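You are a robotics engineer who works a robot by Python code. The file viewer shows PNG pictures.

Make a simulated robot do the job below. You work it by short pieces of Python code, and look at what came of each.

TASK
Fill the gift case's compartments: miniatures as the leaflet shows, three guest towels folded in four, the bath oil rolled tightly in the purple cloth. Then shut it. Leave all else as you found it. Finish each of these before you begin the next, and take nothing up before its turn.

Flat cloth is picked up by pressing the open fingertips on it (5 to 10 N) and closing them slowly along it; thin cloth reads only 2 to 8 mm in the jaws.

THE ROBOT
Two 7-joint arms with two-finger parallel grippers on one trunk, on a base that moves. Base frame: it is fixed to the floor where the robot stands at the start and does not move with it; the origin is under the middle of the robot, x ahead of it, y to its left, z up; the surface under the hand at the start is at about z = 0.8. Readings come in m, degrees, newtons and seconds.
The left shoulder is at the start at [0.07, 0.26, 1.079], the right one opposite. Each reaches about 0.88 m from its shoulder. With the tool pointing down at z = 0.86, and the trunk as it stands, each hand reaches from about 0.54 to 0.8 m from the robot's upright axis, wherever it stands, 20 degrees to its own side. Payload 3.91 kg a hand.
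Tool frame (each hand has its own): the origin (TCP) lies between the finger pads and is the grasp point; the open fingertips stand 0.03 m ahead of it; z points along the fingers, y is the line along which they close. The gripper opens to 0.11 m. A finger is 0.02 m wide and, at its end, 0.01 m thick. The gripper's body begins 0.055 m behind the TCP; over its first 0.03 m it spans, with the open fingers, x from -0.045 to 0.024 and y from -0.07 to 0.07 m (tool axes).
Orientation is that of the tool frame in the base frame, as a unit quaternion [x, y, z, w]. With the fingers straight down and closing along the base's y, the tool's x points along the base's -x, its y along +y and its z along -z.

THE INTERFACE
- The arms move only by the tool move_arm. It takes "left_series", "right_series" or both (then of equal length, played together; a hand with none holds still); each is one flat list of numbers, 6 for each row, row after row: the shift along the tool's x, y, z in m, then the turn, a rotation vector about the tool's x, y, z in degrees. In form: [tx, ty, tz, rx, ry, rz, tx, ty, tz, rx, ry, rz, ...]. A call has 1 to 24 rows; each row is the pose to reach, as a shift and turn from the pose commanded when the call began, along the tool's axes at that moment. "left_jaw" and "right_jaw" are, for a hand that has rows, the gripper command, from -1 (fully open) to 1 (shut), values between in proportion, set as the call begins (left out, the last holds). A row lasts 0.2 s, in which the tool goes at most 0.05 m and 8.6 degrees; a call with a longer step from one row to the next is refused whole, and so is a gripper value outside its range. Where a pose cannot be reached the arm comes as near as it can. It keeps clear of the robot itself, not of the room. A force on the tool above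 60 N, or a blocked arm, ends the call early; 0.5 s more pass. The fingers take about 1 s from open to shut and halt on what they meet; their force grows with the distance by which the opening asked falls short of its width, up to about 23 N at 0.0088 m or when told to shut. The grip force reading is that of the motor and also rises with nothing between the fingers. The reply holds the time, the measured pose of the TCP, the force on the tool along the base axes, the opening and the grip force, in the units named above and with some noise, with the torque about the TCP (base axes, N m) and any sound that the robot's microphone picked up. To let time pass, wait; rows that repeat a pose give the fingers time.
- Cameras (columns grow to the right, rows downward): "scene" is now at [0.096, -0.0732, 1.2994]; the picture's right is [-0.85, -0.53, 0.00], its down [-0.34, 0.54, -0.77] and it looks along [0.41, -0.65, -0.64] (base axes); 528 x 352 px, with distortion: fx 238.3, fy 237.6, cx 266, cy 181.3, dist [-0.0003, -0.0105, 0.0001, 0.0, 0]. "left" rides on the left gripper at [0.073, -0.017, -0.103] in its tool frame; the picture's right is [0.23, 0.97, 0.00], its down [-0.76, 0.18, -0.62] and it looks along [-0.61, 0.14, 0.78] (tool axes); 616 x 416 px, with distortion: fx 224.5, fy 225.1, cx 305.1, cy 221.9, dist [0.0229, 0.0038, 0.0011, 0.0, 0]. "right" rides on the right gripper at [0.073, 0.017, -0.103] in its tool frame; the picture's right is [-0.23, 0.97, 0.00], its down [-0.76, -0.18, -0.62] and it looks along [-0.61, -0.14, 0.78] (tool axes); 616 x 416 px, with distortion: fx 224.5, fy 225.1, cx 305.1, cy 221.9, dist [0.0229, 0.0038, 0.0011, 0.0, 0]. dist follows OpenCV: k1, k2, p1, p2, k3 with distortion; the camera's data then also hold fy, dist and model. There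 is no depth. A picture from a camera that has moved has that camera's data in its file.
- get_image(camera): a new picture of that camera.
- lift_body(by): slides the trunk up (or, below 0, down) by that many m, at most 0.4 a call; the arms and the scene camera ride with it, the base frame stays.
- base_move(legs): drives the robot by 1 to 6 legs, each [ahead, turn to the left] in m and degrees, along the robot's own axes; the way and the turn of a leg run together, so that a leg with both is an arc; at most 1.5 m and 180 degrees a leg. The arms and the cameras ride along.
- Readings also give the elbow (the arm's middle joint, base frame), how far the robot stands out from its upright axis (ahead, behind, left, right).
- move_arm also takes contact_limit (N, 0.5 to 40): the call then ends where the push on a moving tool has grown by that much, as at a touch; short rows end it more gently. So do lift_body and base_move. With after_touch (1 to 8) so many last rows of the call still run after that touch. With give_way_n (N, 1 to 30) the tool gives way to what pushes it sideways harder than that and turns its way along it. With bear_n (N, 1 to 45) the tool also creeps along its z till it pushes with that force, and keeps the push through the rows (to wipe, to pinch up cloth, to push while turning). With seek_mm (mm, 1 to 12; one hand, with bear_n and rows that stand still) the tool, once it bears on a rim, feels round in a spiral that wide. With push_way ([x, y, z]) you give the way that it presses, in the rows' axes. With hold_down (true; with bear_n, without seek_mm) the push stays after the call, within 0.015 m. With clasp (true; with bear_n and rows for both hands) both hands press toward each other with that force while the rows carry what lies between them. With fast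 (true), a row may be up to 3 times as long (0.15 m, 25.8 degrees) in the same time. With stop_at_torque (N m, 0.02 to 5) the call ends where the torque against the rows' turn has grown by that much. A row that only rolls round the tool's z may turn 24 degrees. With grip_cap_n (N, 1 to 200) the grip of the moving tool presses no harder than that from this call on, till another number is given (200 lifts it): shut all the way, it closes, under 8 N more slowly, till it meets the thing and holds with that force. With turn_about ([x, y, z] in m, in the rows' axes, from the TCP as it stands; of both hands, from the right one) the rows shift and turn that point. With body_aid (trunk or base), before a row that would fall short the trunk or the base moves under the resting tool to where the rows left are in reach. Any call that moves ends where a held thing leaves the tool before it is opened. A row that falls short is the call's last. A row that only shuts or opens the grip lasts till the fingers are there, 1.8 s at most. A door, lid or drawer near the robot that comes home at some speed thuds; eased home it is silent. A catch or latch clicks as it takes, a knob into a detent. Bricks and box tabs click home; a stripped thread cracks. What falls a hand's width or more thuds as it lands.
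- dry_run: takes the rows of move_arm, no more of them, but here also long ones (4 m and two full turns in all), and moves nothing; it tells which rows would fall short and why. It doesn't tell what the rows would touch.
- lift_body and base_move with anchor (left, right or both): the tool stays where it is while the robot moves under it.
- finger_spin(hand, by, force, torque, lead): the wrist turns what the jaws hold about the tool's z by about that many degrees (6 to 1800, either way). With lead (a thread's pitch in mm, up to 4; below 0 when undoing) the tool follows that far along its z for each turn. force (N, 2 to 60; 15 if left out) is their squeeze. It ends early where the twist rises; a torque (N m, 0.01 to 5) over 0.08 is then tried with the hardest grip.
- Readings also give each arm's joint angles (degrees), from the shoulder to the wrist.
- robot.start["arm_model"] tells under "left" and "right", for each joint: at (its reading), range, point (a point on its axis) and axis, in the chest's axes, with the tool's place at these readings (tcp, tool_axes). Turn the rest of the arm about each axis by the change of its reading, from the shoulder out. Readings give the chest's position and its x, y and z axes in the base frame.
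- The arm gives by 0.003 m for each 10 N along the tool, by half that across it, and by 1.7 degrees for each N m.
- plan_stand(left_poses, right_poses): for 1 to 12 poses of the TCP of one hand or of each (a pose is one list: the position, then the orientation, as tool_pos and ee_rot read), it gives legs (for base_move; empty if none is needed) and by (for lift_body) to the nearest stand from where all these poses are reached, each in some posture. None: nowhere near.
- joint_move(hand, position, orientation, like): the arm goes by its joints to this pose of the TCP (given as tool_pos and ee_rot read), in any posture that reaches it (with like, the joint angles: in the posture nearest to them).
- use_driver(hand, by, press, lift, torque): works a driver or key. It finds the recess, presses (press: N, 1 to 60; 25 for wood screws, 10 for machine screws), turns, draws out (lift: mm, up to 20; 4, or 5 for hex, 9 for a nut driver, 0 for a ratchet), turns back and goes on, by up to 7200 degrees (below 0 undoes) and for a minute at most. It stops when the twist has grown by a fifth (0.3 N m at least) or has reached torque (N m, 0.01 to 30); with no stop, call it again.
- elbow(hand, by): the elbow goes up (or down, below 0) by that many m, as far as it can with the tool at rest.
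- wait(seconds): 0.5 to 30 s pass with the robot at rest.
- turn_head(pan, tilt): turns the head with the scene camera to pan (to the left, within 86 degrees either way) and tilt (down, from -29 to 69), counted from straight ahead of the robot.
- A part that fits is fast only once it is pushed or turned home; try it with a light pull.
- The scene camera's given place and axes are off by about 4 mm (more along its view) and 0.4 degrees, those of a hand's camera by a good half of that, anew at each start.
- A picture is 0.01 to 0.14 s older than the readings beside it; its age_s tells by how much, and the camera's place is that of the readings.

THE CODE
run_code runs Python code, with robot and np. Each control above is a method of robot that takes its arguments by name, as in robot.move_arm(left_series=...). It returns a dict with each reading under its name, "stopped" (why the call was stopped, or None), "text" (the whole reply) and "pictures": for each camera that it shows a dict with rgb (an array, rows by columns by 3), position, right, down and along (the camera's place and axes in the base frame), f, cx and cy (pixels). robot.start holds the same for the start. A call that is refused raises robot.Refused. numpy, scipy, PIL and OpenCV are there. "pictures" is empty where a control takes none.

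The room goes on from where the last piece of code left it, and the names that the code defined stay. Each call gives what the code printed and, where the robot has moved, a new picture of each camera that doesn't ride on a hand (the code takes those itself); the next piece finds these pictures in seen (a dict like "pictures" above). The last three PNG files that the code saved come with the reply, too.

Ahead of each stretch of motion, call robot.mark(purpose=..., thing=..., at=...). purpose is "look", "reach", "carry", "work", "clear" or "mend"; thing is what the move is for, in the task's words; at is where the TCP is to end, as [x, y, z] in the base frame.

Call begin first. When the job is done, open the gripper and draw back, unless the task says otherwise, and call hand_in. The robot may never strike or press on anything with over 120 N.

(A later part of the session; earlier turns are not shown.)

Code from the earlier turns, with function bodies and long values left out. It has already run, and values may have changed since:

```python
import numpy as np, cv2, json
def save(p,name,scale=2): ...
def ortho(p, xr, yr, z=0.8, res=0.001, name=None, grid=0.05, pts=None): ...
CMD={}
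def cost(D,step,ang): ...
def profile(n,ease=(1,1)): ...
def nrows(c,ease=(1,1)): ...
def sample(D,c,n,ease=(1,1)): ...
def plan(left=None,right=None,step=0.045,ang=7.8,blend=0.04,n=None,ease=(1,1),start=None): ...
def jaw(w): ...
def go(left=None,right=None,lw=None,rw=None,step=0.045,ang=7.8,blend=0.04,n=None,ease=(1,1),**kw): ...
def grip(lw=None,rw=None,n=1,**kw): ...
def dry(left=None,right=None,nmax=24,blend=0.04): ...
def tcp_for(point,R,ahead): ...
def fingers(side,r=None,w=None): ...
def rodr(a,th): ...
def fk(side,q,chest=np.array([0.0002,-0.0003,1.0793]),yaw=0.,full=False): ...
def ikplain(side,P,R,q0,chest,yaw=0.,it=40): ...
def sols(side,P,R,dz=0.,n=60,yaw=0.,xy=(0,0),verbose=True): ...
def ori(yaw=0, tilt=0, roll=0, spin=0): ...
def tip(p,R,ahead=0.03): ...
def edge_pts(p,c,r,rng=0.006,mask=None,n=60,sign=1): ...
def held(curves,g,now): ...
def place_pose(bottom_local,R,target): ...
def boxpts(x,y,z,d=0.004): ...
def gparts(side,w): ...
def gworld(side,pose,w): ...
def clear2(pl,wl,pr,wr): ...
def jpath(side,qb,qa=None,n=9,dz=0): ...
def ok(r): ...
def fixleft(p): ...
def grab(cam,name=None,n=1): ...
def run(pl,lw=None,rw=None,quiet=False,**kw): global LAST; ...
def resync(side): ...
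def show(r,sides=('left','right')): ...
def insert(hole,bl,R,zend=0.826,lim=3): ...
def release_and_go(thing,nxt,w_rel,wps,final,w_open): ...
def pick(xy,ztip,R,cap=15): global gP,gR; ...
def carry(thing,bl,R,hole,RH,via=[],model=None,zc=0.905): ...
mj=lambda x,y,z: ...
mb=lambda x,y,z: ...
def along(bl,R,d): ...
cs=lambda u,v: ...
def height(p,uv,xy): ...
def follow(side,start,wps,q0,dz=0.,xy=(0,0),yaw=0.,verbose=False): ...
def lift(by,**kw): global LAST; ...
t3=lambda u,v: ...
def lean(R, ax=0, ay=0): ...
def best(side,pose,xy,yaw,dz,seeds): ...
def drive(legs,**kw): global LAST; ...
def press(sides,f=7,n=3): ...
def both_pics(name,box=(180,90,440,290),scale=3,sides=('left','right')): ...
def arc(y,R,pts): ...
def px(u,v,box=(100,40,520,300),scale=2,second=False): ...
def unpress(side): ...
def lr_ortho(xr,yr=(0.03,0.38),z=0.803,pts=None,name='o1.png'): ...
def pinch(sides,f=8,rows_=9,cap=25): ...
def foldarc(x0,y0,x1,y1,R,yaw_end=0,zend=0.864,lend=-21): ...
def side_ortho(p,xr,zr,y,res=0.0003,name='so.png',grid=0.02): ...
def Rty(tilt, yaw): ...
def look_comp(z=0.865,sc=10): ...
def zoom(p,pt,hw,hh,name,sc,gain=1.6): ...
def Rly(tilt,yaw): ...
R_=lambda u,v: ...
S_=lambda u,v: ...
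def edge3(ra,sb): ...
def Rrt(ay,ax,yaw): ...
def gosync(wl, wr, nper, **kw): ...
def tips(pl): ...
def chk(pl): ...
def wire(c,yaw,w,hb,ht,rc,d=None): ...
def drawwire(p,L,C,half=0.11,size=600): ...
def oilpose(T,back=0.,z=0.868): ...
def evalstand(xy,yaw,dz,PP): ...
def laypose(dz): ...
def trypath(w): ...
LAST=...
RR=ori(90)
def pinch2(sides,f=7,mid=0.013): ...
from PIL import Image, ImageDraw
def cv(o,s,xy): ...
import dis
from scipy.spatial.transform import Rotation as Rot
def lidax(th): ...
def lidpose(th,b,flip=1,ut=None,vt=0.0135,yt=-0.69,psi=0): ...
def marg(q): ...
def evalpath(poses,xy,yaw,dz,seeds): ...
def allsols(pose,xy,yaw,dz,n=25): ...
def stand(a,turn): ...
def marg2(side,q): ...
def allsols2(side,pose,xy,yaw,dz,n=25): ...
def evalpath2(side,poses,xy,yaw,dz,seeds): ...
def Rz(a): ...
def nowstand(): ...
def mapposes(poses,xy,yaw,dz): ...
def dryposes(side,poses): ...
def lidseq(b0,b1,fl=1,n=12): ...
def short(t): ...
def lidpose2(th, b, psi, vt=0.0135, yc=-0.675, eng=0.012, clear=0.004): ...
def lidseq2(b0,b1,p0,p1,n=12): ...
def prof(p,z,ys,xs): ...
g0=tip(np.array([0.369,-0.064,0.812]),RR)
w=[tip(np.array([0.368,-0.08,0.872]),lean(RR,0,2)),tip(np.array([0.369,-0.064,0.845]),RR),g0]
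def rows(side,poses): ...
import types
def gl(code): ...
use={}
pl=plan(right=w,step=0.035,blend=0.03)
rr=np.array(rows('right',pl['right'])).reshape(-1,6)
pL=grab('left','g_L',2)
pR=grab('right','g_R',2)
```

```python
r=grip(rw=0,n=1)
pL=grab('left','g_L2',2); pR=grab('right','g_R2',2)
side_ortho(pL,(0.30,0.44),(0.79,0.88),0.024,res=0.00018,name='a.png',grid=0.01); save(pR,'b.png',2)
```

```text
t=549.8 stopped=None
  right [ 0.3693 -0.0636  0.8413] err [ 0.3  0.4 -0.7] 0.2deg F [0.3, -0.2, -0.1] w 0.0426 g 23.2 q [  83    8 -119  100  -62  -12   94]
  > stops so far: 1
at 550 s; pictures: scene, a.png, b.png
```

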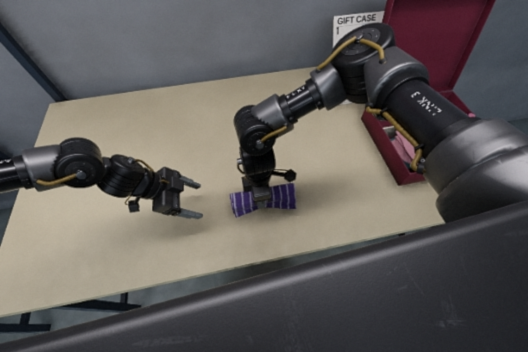

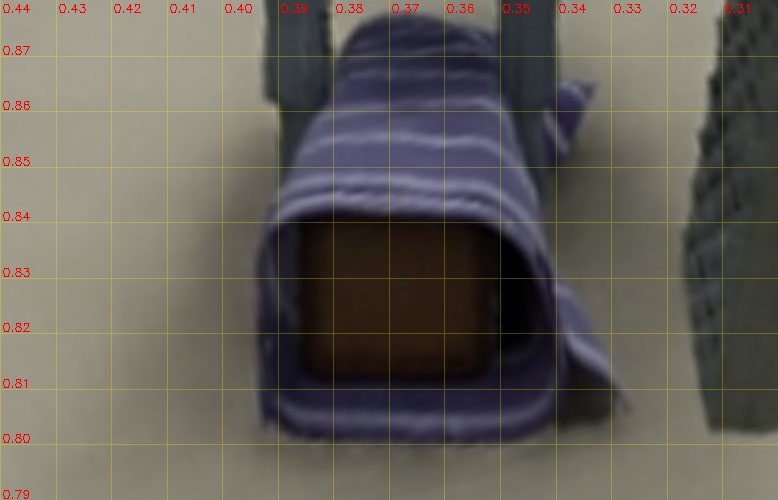

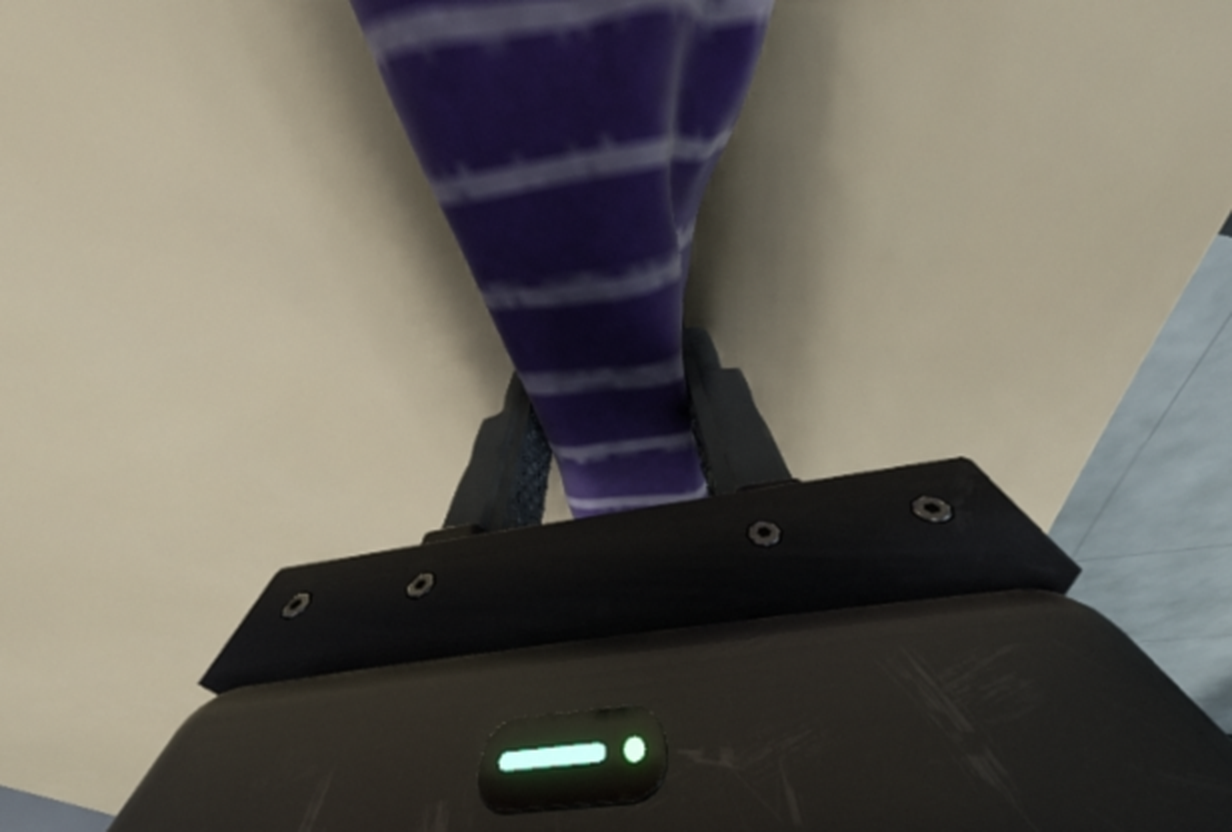

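```python
w=[tip(np.array([0.369,-0.064,0.835]),RR),tip(np.array([0.385,-0.10,0.885]),RR)]
robot.mark(purpose='carry',thing='bath oil rolled in the purple cloth',at=[0.581,-0.66,0.847])
r=go(right=w,step=0.025,blend=0.03)
pL=grab('left','g_L3',2); pR=grab('right','g_R3',2); pS=grab('scene','g_S3',2)
save(pL,'a.png',2); save(pR,'b.png',2); zoom(pS,np.array([0.385,-0.11,0.89]),50,35,'c.png',9,1.3)
```

```text
t=551.4 stopped=None
  right [ 0.3849 -0.0997  0.9148] err [-0.1  0.3 -0.2] 0.3deg F [0.3, 0.0, -3.2] w 0.0426 g 23.0 q [  92   15 -116  109  -66   -6   96]
  > stops so far: 1
at 551 s; pictures: scene, a.png, b.png, c.png
```

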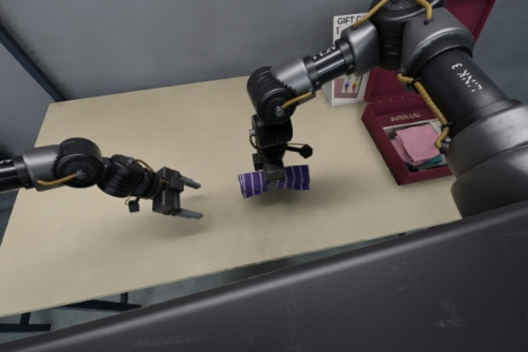

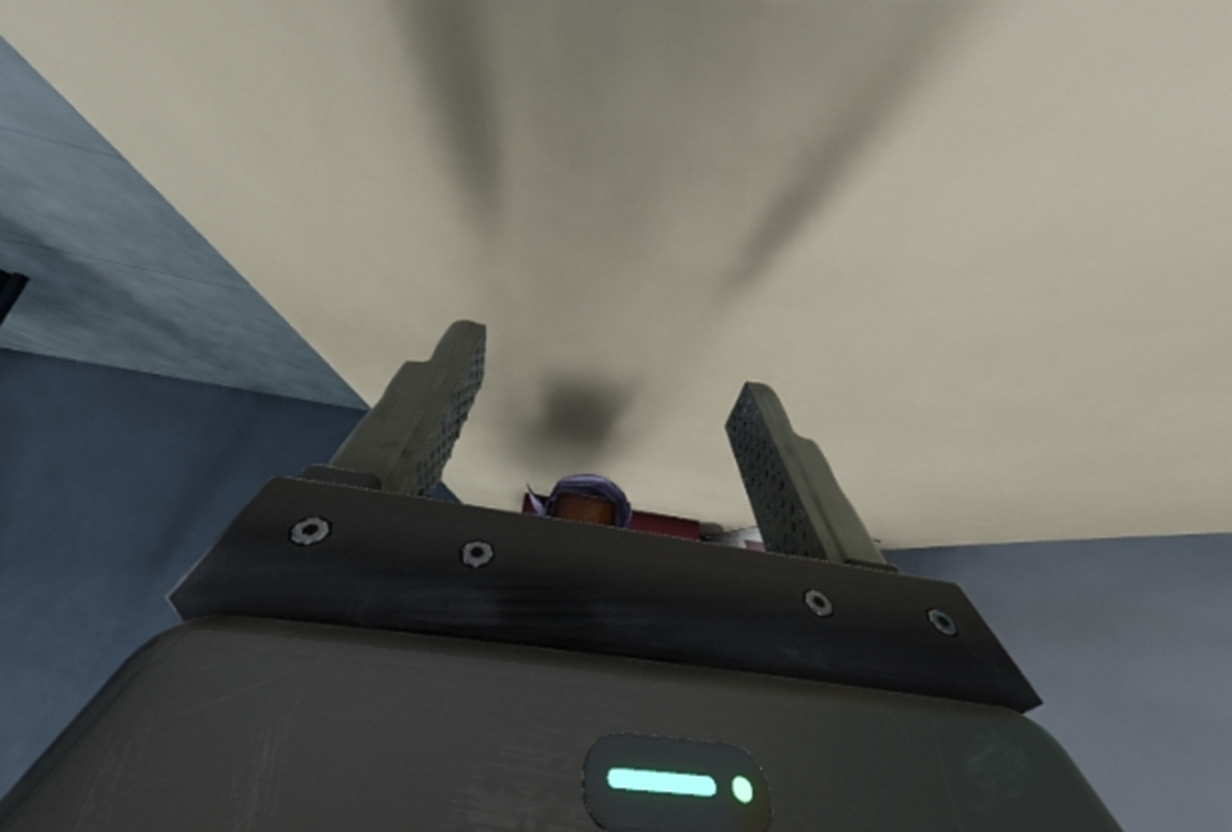

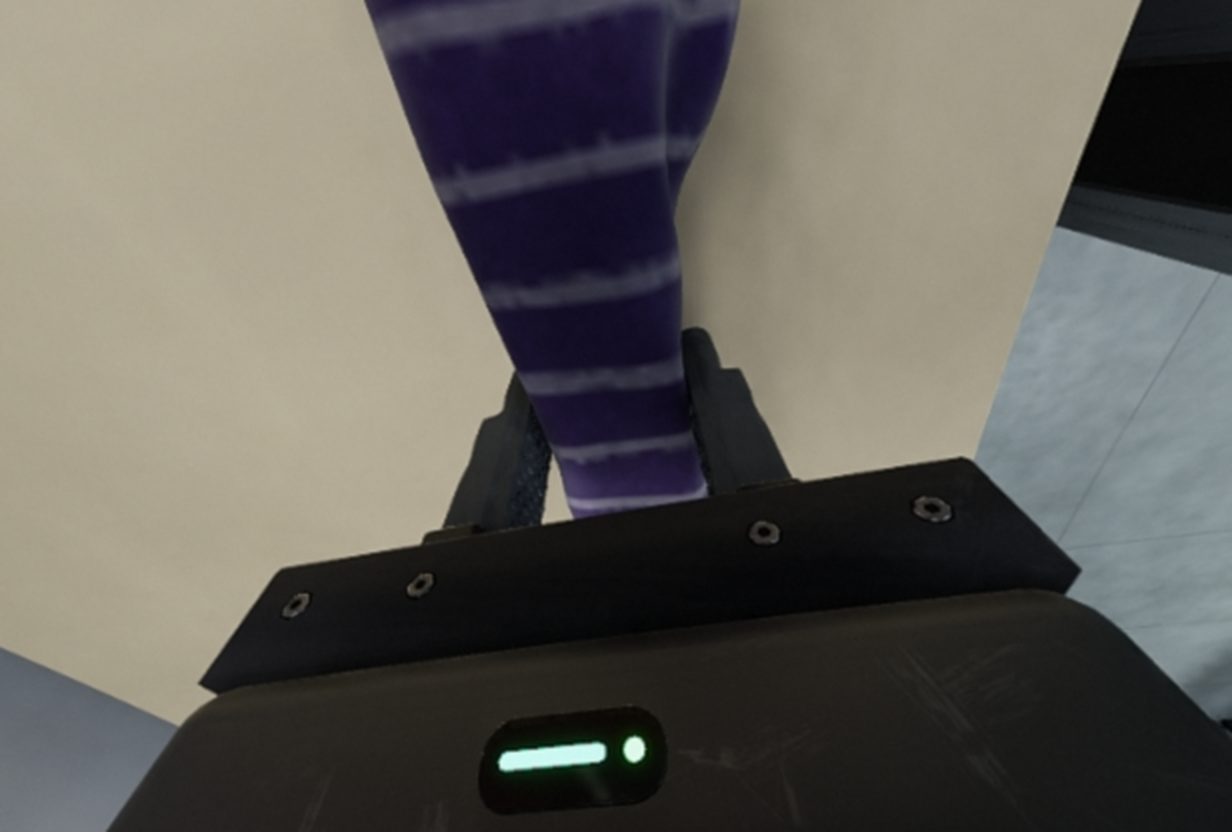

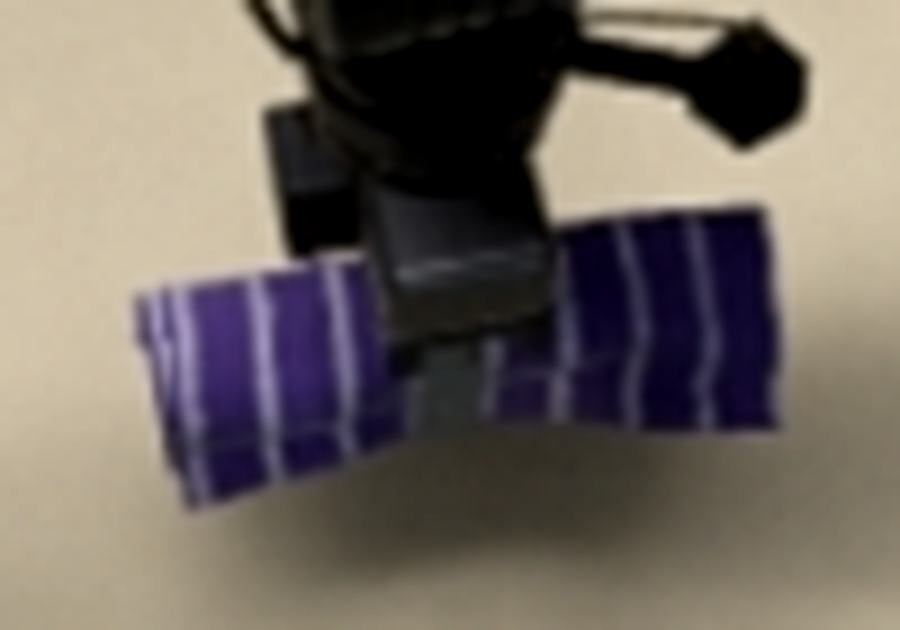

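```python
def carryseq(xs):
    return [tip(np.array([xs+0.02,-0.30,0.925]),lean(RR,4)),tip(np.array([0.555,-0.50,0.935]),lean(RR,6)),tip(np.array([0.582,-0.655,0.92]),lean(RR,4)),tip(np.array([0.582,-0.66,0.87]),lean(RR,2)),tip(np.array([0.582,-0.66,0.817]),lean(RR,0)),tip(np.array([0.585,-0.66,0.88]),lean(RR,6)),tip(np.array([0.622,-0.66,0.83]),lean(RR,14))]
for a in (0.07,0.09,0.11):
    xy,yaw=stand(a,0)
    print(a,dryposes('right',mapposes(carryseq(0.385+a),xy,yaw,0.205)))
    print('   ',[round(max([marg2('right',q) for q in allsols2('right',P_,xy,yaw,0.205,5)]+[-1])) for P_ in carryseq(0.385+a)])
for xy in [(0.06,-0.03),(0.08,-0.03),(0.08,-0.05)]:
  for yaw in [-65,-72,-80]:
        line=''
        for b0,b1,p0,p1 in [(25,25,0,0),(25,25,0,-15),(25,25,0,-25),(30,25,0,-20)]:
            line+=' | %d %d: %s'%(p0,p1,short(dryposes('left',mapposes(lidseq2(b0,b1,p0,p1),xy,yaw,0.2))))
        print(xy,yaw,line)
```

```text
0.07 right hand would fall short: row 5 (row 5: joint 3 at its end (1 is at the shoulder); short by 0.018 m and 1.0 degrees; another posture of the arm reaches the last pose; with body_aid the robot looks for a place from which the rows are in reach)
    [16, 16, 15, 10, -1, 21, 16]
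0.09 every row is in reach
    [16, 15, 15, 19, 7, 19, 23]
0.11 every row is in reach
    [16, 15, 15, 17, 18, 19, 30]
(0.06, -0.03) -65  | 0 0: OK | 0 -15: OK | 0 -25: OK | 0 -20: OK
(0.06, -0.03) -72  | 0 0: 11 | 0 -15: OK | 0 -25: OK | 0 -20: OK
(0.06, -0.03) -80  | 0 0: 12,13 | 0 -15: OK | 0 -25: OK | 0 -20: OK
(0.08, -0.03) -65  | 0 0: 12,13 | 0 -15: 12,13 | 0 -25: 13 | 0 -20: 12,13
(0.08, -0.03) -72  | 0 0: 11 | 0 -15: OK | 0 -25: OK | 0 -20: OK
(0.08, -0.03) -80  | 0 0: 12,13 | 0 -15: OK | 0 -25: OK | 0 -20: OK
(0.08, -0.05) -65  | 0 0: 10,12,13 | 0 -15: 12,13 | 0 -25: 13 | 0 -20: 12,13
(0.08, -0.05) -72  | 0 0: 11 | 0 -15: OK | 0 -25: OK | 0 -20: OK
(0.08, -0.05) -80  | 0 0: 12 | 0 -15: OK | 0 -25: OK | 0 -20: OK
at 551 s; pictures: scene
```

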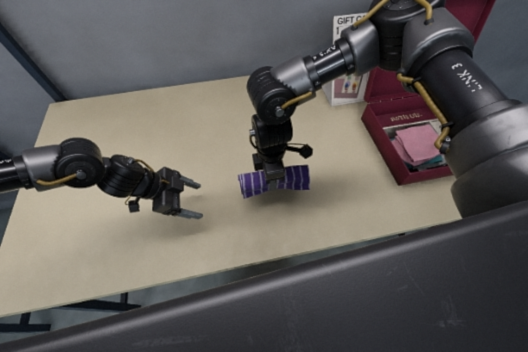

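```python
robot.mark(purpose='carry',thing='bath oil rolled in the purple cloth',at=[0.582,-0.66,0.847])
r=drive([[0.112,0]])
print(LAST['text'])
print(CMD)
```

```text
t=556.1 stopped=None
  left [0.4841 0.1341 0.8854] err [0. 0. 0.] 0.0deg F [-0.9, 0.2, 0.6] w 0.0851 g 0.1 q [  76   37 -108  107  -36   -2   59]
  right [ 0.4969 -0.0931  0.9152] err [0. 0. 0.] 0.1deg F [0.4, 0.0, -3.0] w 0.0426 g 22.9 q [  92   15 -116  108  -66   -6   95]
  > stops so far: 1
base [0.0409, 0.0007, 3.5] chest [0.0426, -0.0011, 1.2844] 3.4169296557615967
time: 556.1
left_tool_pos: [0.4841, 0.1341, 0.8854]
left_ee_rot: [0.675, 0.674, -0.212, 0.213]
left_contact_force: [-0.9, 0.2, 0.6]
left_moment: [0.04, -0.07, 0.06]
left_gripper_width: 0.0851
left_grasp_force: 0.1
left_joint angles: [75.9, 36.6, -107.9, 107.0, -36.4, -1.7, 59.3]
left_elbow: [0.395, 0.4831, 1.197]
right_tool_pos: [0.4969, -0.0931, 0.9152]
right_ee_rot: [0.707, -0.707, 0.002, -0.001]
right_contact_force: [0.4, 0.0, -3.0]
right_moment: [0.03, 0.09, 0.01]
right_gripper_width: 0.0426
right_grasp_force: 22.9
right_joint angles: [91.5, 14.8, -115.5, 108.5, -65.7, -6.5, 95.4]
right_elbow: [0.505, -0.304, 1.281]
trunk travel left (down, up): [-0.794, 0.146]
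robot x, y, heading: [0.0409, 0.0007, 3.5]
stands out: [0.52, 0.28, 0.54, 0.4]
chest position: [0.0426, -0.0011, 1.2844]
chest axes: [[0.9982, 0.0596, 0.0007], [-0.0596, 0.9982, 0.0], [-0.0007, -0.0001, 1.0]]
head pan, tilt: [-14.9, 60.0]
stops so far: 1
{'left': (array([0.4841, 0.1341, 0.8854]), array([[ 0.0012,  1.    ,  0.0009],
       [ 0.8193, -0.0005, -0.5733],
       [-0.5733,  0.0014, -0.8193]])), 'right': (array([ 0.4969, -0.0931,  0.9152]), array([[-0.    , -1.    ,  0.0027],
       [-1.    , -0.    , -0.0006],
       [ 0.0006, -0.0027, -1.    ]]))}
at 556 s; pictures: scene
```

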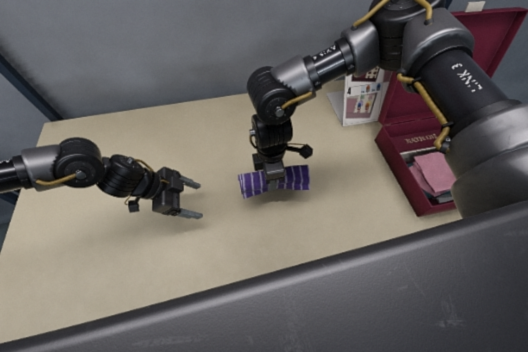

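```python
w=[tip(np.array([0.52,-0.30,0.925]),lean(RR,4)),tip(np.array([0.565,-0.50,0.935]),lean(RR,6)),tip(np.array([0.590,-0.64,0.925]),lean(RR,4)),tip(np.array([0.590,-0.66,0.888]),lean(RR,2))]
t=dry(right=w+[tip(np.array([0.590,-0.66,0.835]),lean(RR,1)),tip(np.array([0.579,-0.66,0.817]),RR)],blend=0.03)
assert 'every row' in t['text']
r=go(right=w,step=0.04,blend=0.035)
pR=grab('right','c_R',2); pS=grab('scene','c_S',2)
save(pR,'a.png',2)
ortho(pR,(0.50,0.68),(-0.80,-0.50),z=0.859,res=0.0004,name='b.png',grid=0.02)
```

```text
rows 17 | every row is in reach
t=560.0 stopped=None
  right [ 0.5905 -0.6601  0.9173] err [ 1.5 -0.1 -0.7] 0.4deg F [0.6, -0.2, -3.1] w 0.0426 g 23.0 q [  88   56 -123   41  -62   25   -4]
  > stops so far: 1
at 560 s; pictures: scene, a.png, b.png
```

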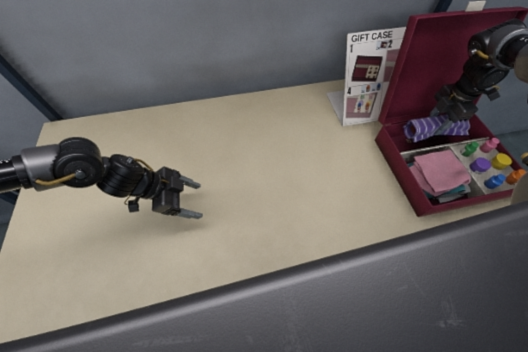

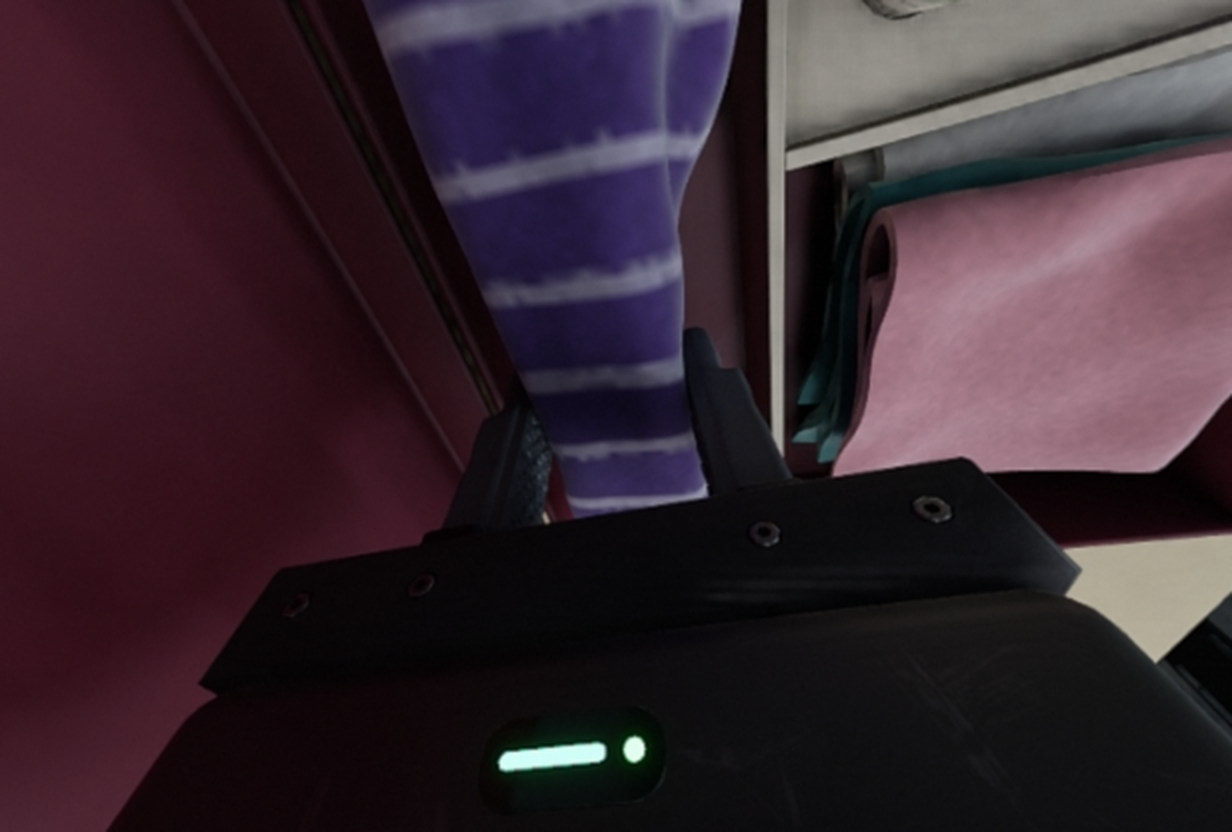

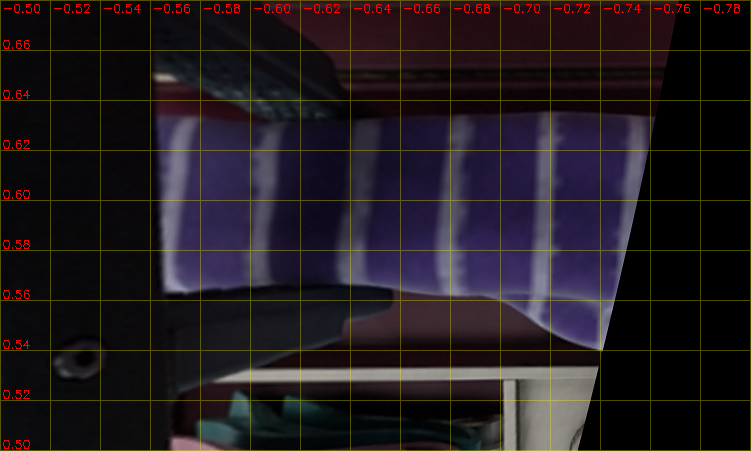

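```python
w=[tip(np.array([0.589,-0.66,0.833]),lean(RR,1)),tip(np.array([0.579,-0.66,0.817]),RR)]
r=go(right=w,step=0.016,blend=0.015)
pR=grab('right','c_R2',2); pS=grab('scene','c_S2',2)
save(pR,'a.png',2); zoom(pS,np.array([0.58,-0.66,0.85]),55,45,'b.png',8,1.5)
```

```text
t=561.7 stopped=None
  right [ 0.5802 -0.6596  0.8466] err [ 1.2  0.4 -0.4] 0.2deg F [0.9, -0.2, -1.9] w 0.0426 g 22.1 q [  76   50 -124   30  -55   32   -3]
  > stops so far: 1
at 562 s; pictures: scene, a.png, b.png
```

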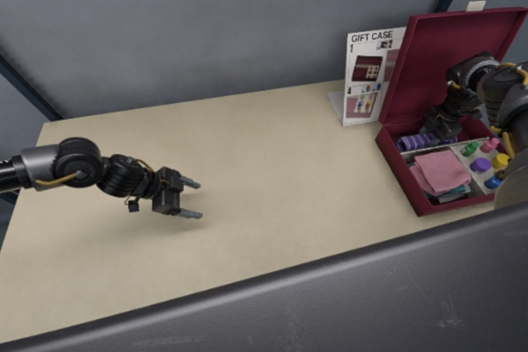

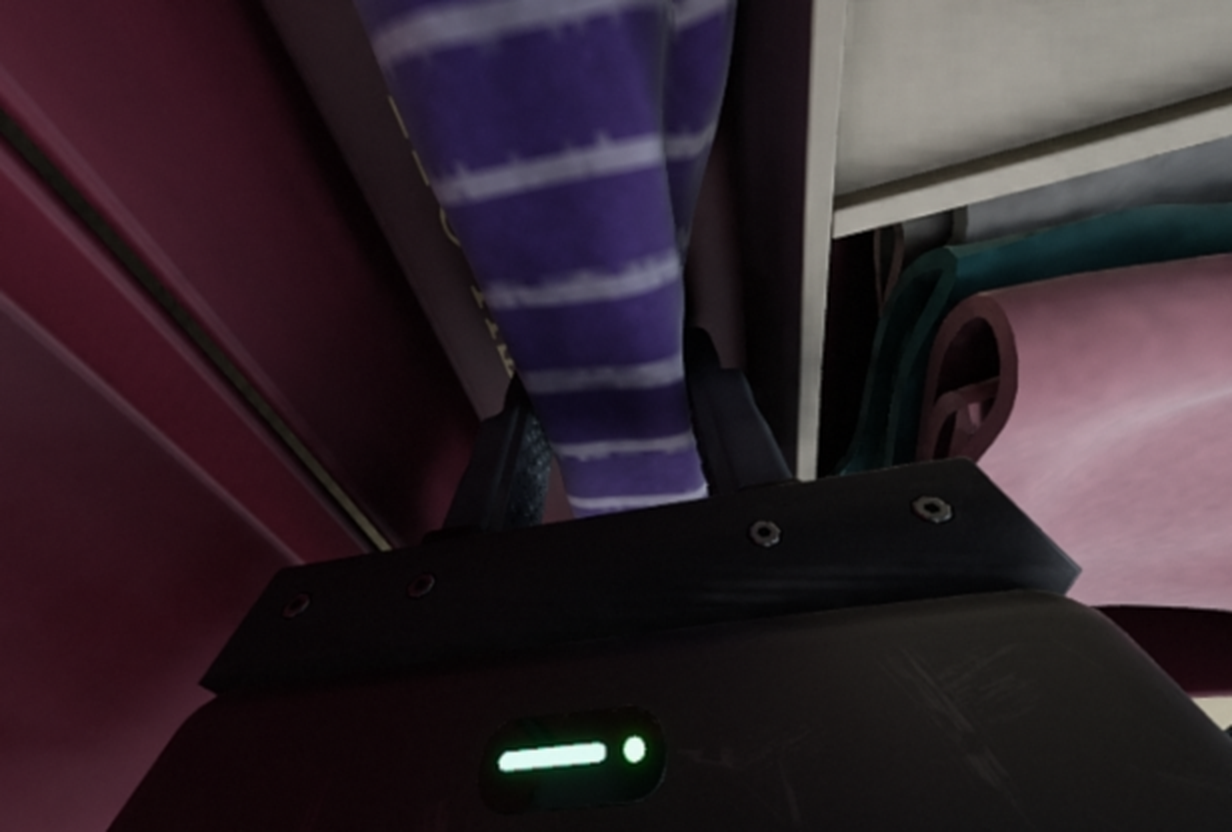

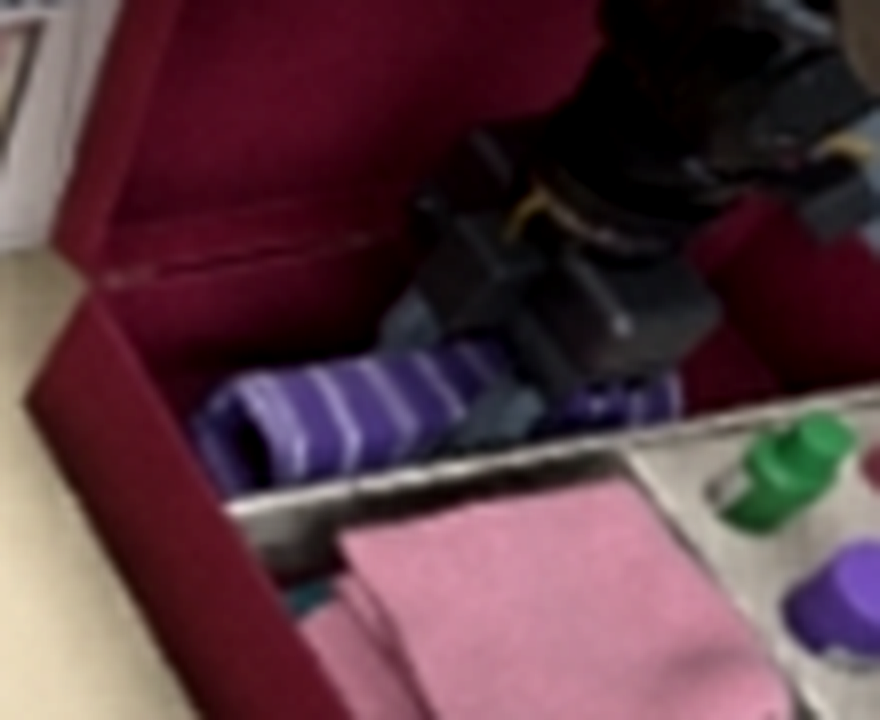

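```python
r=go(right=[tip(np.array([0.579,-0.66,0.8155]),RR)],n=1)
robot.mark(purpose='clear',thing='bath oil rolled in the purple cloth',at=[0.585,-0.66,0.90])
r=grip(rw=0.053,n=1)
r=go(right=[tip(np.array([0.580,-0.66,0.850]),lean(RR,1)),tip(np.array([0.585,-0.665,0.872]),lean(RR,6))],step=0.02,blend=0.015)
pR=grab('right','c_R3',3); pS=grab('scene','c_S3',3)
I=np.clip((pR['rgb']/255.)**0.7*255,0,255).astype(np.uint8); Image.fromarray(I).resize((1232,832),Image.BICUBIC).save('a.png')
zoom(pS,np.array([0.58,-0.66,0.85]),55,45,'b.png',8,1.5)
ortho(pR,(0.50,0.68),(-0.80,-0.50),z=0.83,res=0.0004,name='c.png',grid=0.02)
```

```text
t=562.4 stopped=None
  right [ 0.5804 -0.6598  0.8463] err [1.4 0.2 0.8] 0.2deg F [0.9, 0.3, -0.1] w 0.0426 g 23.0 q [  75   49 -124   30  -54   32   -3]
  > stops so far: 1
t=563.1 stopped=None
  right [ 0.5803 -0.6599  0.8449] err [ 1.3  0.1 -0.6] 0.2deg F [0.6, -0.1, -0.2] w 0.0528 g 0.1 q [  75   49 -125   29  -54   32   -3]
  > stops so far: 1
t=564.6 stopped=None
  right [ 0.5831 -0.6649  0.9015] err [ 1.2  0.1 -0.3] 0.2deg F [0.8, -0.3, -0.2] w 0.0528 g 0.0 q [  85   61 -117   48  -58   19   -3]
  > stops so far: 1
at 565 s; pictures: scene, a.png, b.png, c.png
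```

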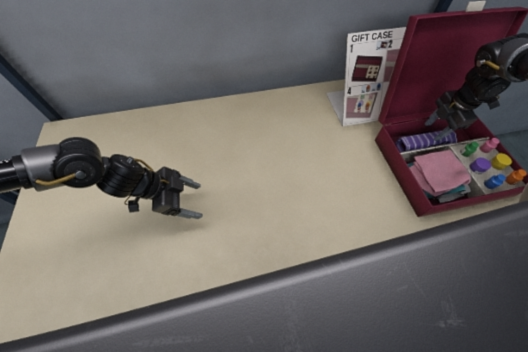

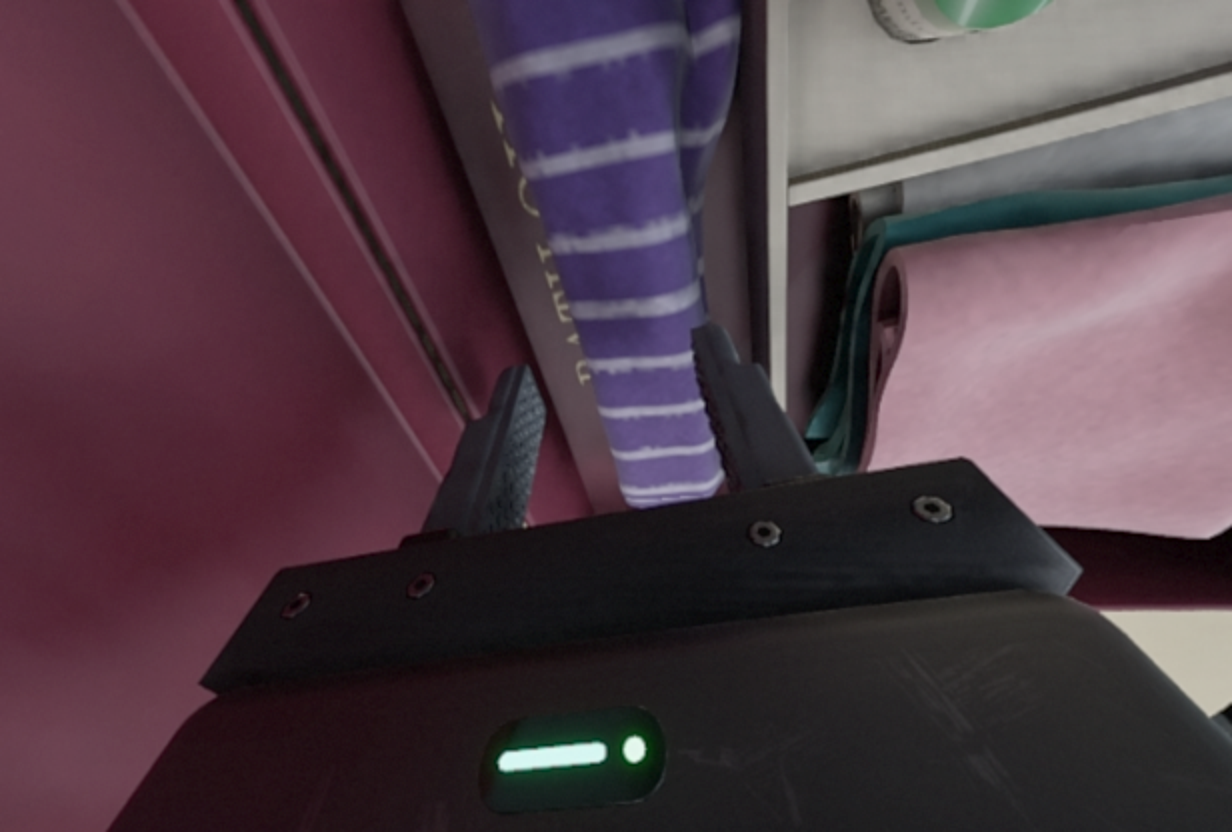

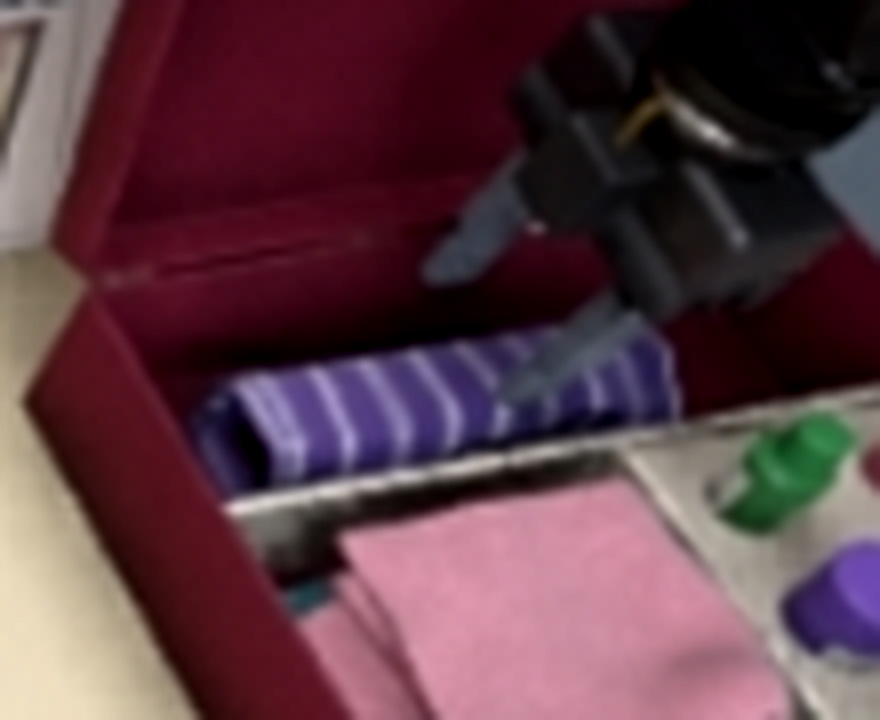

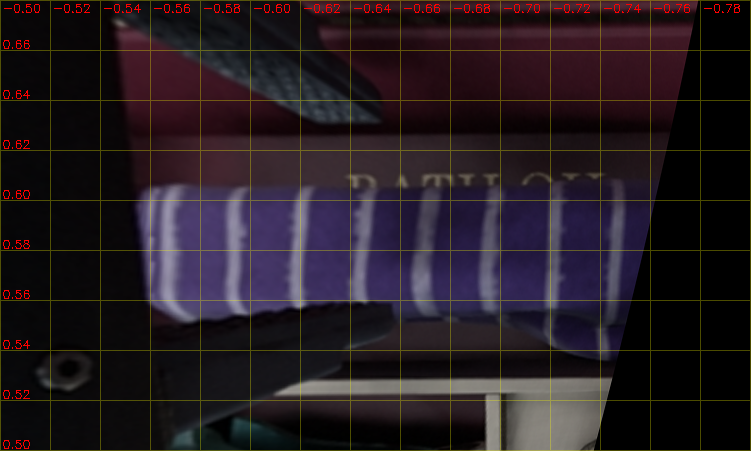

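```python
Rn=lean(RR,13)
w=[tip(np.array([0.603,-0.661,0.874]),lean(RR,10)),tip(np.array([0.619,-0.66,0.858]),Rn)]
w2=[tip(np.array([0.620,-0.66,0.833]),Rn),tip(np.array([0.594,-0.66,0.833]),Rn)]
t=dry(right=w+w2,blend=0.01); assert 'every row' in t['text']
robot.mark(purpose='reach',thing='bath oil rolled in the purple cloth',at=[float(v) for v in w2[0][0]])
r=go(right=w,rw=0.002,step=0.012,blend=0.012)
print(LAST['right_gripper_width'])
pR=grab('right','c_R4',2)
I=np.clip((pR['rgb']/255.)**0.7*255,0,255).astype(np.uint8); Image.fromarray(I).resize((1232,832),Image.BICUBIC).save('a.png')
```

```text
rows 2 | every row is in reach
t=566.2 stopped=None
  right [ 0.6126 -0.6597  0.8871] err [ 0.3  0.3 -0.1] 0.3deg F [0.7, -0.3, 0.0] w 0.0 g 15.2 q [  80   61 -113   48  -49   17   -1]
  > stops so far: 1
0.0
at 566 s; pictures: scene, a.png
```

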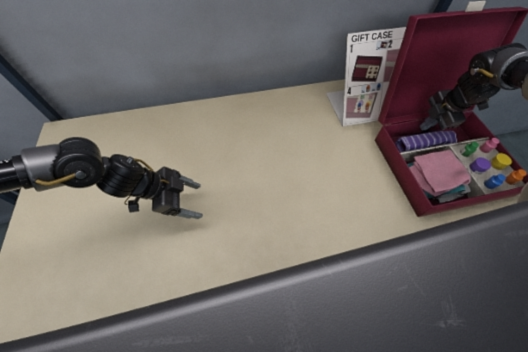

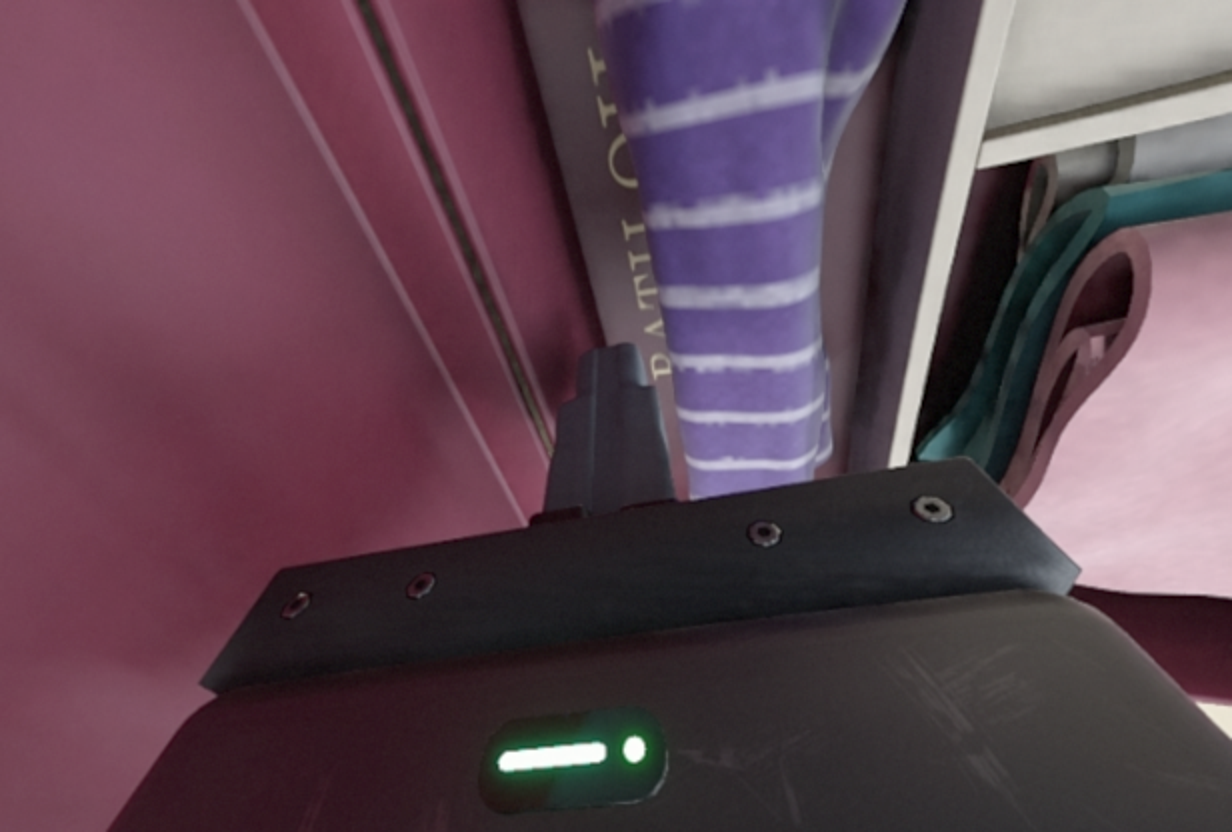

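```python
robot.mark(purpose='work',thing='bath oil rolled in the purple cloth',at=[float(v) for v in w2[1][0]])
r=go(right=w2,step=0.008,blend=0.006,contact_limit=5)
pR=grab('right','c_R5',2); pS=grab('scene','c_S5',3)
I=np.clip((pR['rgb']/255.)**0.7*255,0,255).astype(np.uint8); Image.fromarray(I).resize((1232,832),Image.BICUBIC).save('a.png')
zoom(pS,np.array([0.58,-0.66,0.85]),55,45,'b.png',8,1.5)
```

```text
t=568.6 stopped=None
  right [ 0.5884 -0.66    0.8626] err [1.1 0.  0.4] 0.2deg F [2.3, -0.1, 0.8] w 0.0 g 15.1 q [  76   64 -111   54  -46   14    1]
  > stops so far: 1
at 569 s; pictures: scene, a.png, b.png
```

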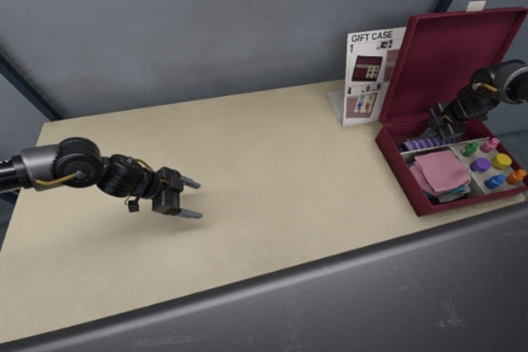

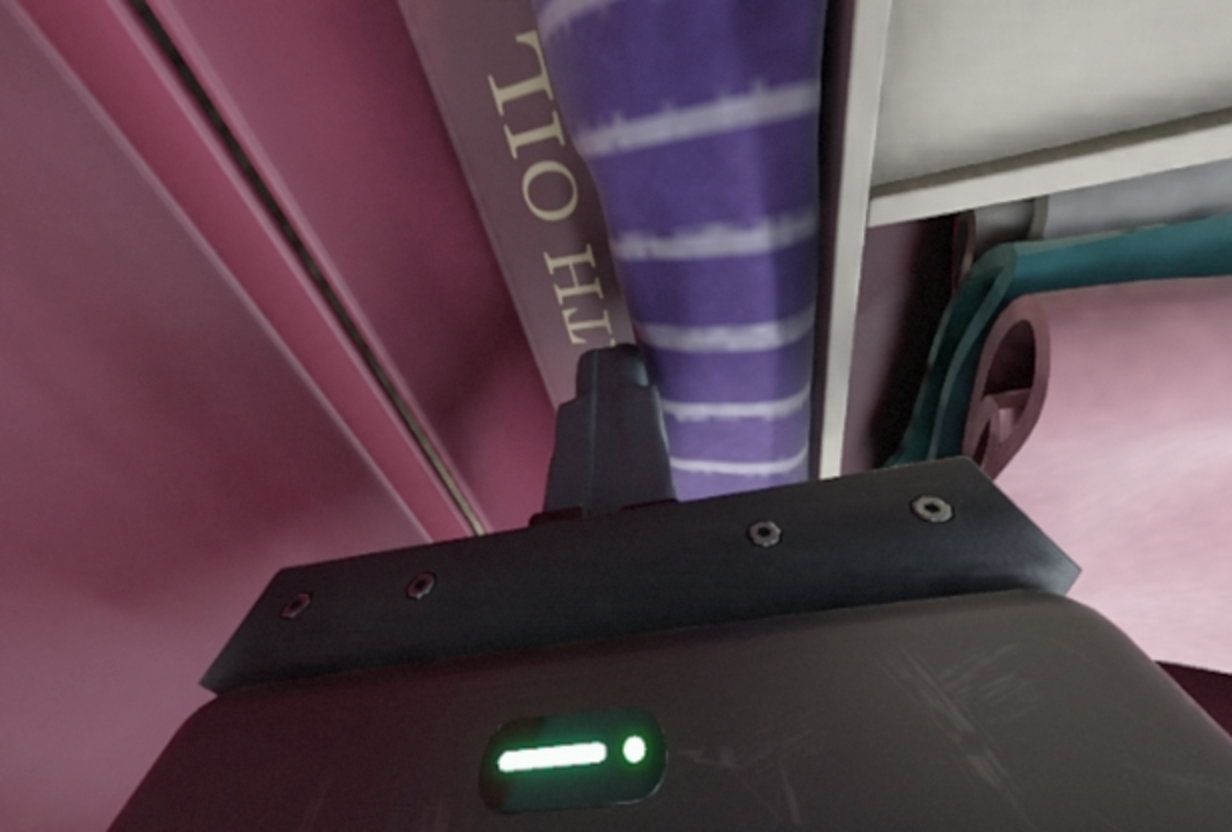

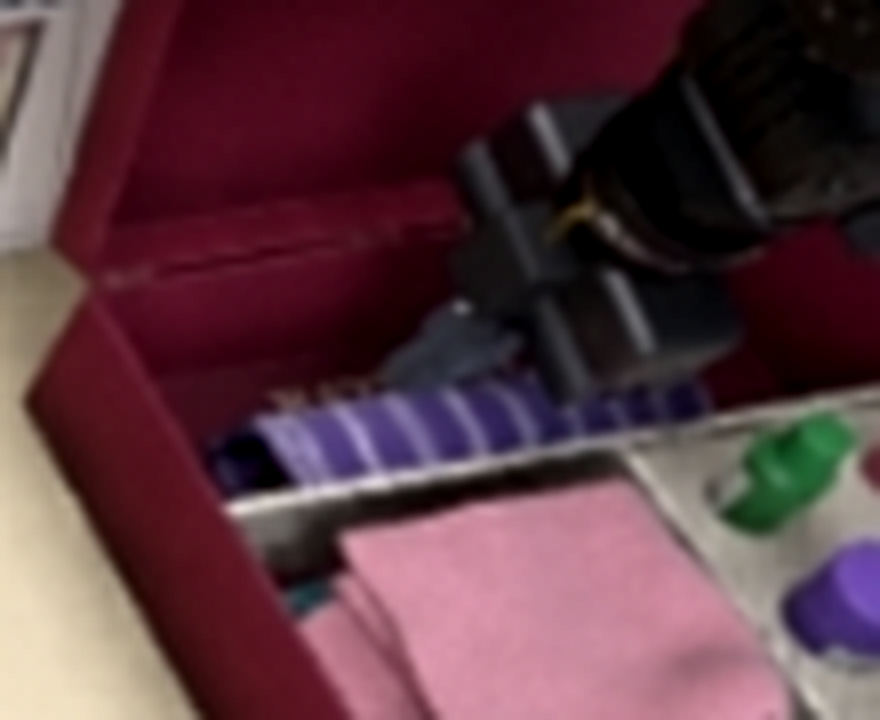

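```python
w=[tip(np.array([0.602,-0.66,0.842]),Rn),tip(np.array([0.598,-0.665,0.885]),Rn)]
w3=[tip(np.array([0.565,-0.675,0.955]),lean(RR,18))]
t=dry(right=w+w3,blend=0.015); assert 'every row' in t['text']
robot.mark(purpose='clear',thing='bath oil rolled in the purple cloth',at=[float(v) for v in w3[0][0]])
r=go(right=w,step=0.025,blend=0.012,ease=(1,0))
r=go(right=w3,rw=0.07,step=0.03,ease=(0,1))
pR=grab('right','c_R6',3); pS=grab('scene','c_S6',3)
I=np.clip((pR['rgb']/255.)**0.7*255,0,255).astype(np.uint8); Image.fromarray(I).resize((1232,832),Image.BICUBIC).save('a.png')
zoom(pS,np.array([0.52,-0.68,0.85]),75,60,'b.png',7,1.4)
ortho(pR,(0.48,0.68),(-0.86,-0.50),z=0.835,res=0.0003,name='c.png',grid=0.02)
```

```text
rows 5 | every row is in reach
t=569.9 stopped=None
  right [ 0.5922 -0.665   0.9137] err [ 0.9  0.  -0.5] 0.2deg F [0.7, -0.5, -0.3] w 0.0 g 15.7 q [  84   67 -110   56  -54   12   -2]
  > stops so far: 1
t=571.3 stopped=None
  right [ 0.557  -0.6748  0.9834] err [ 1.3  0.2 -0.1] 0.2deg F [0.6, -0.2, -0.3] w 0.0696 g 0.1 q [  96   79 -110   72  -59    6   -2]
  > stops so far: 1
at 571 s; pictures: scene, a.png, b.png, c.png
```

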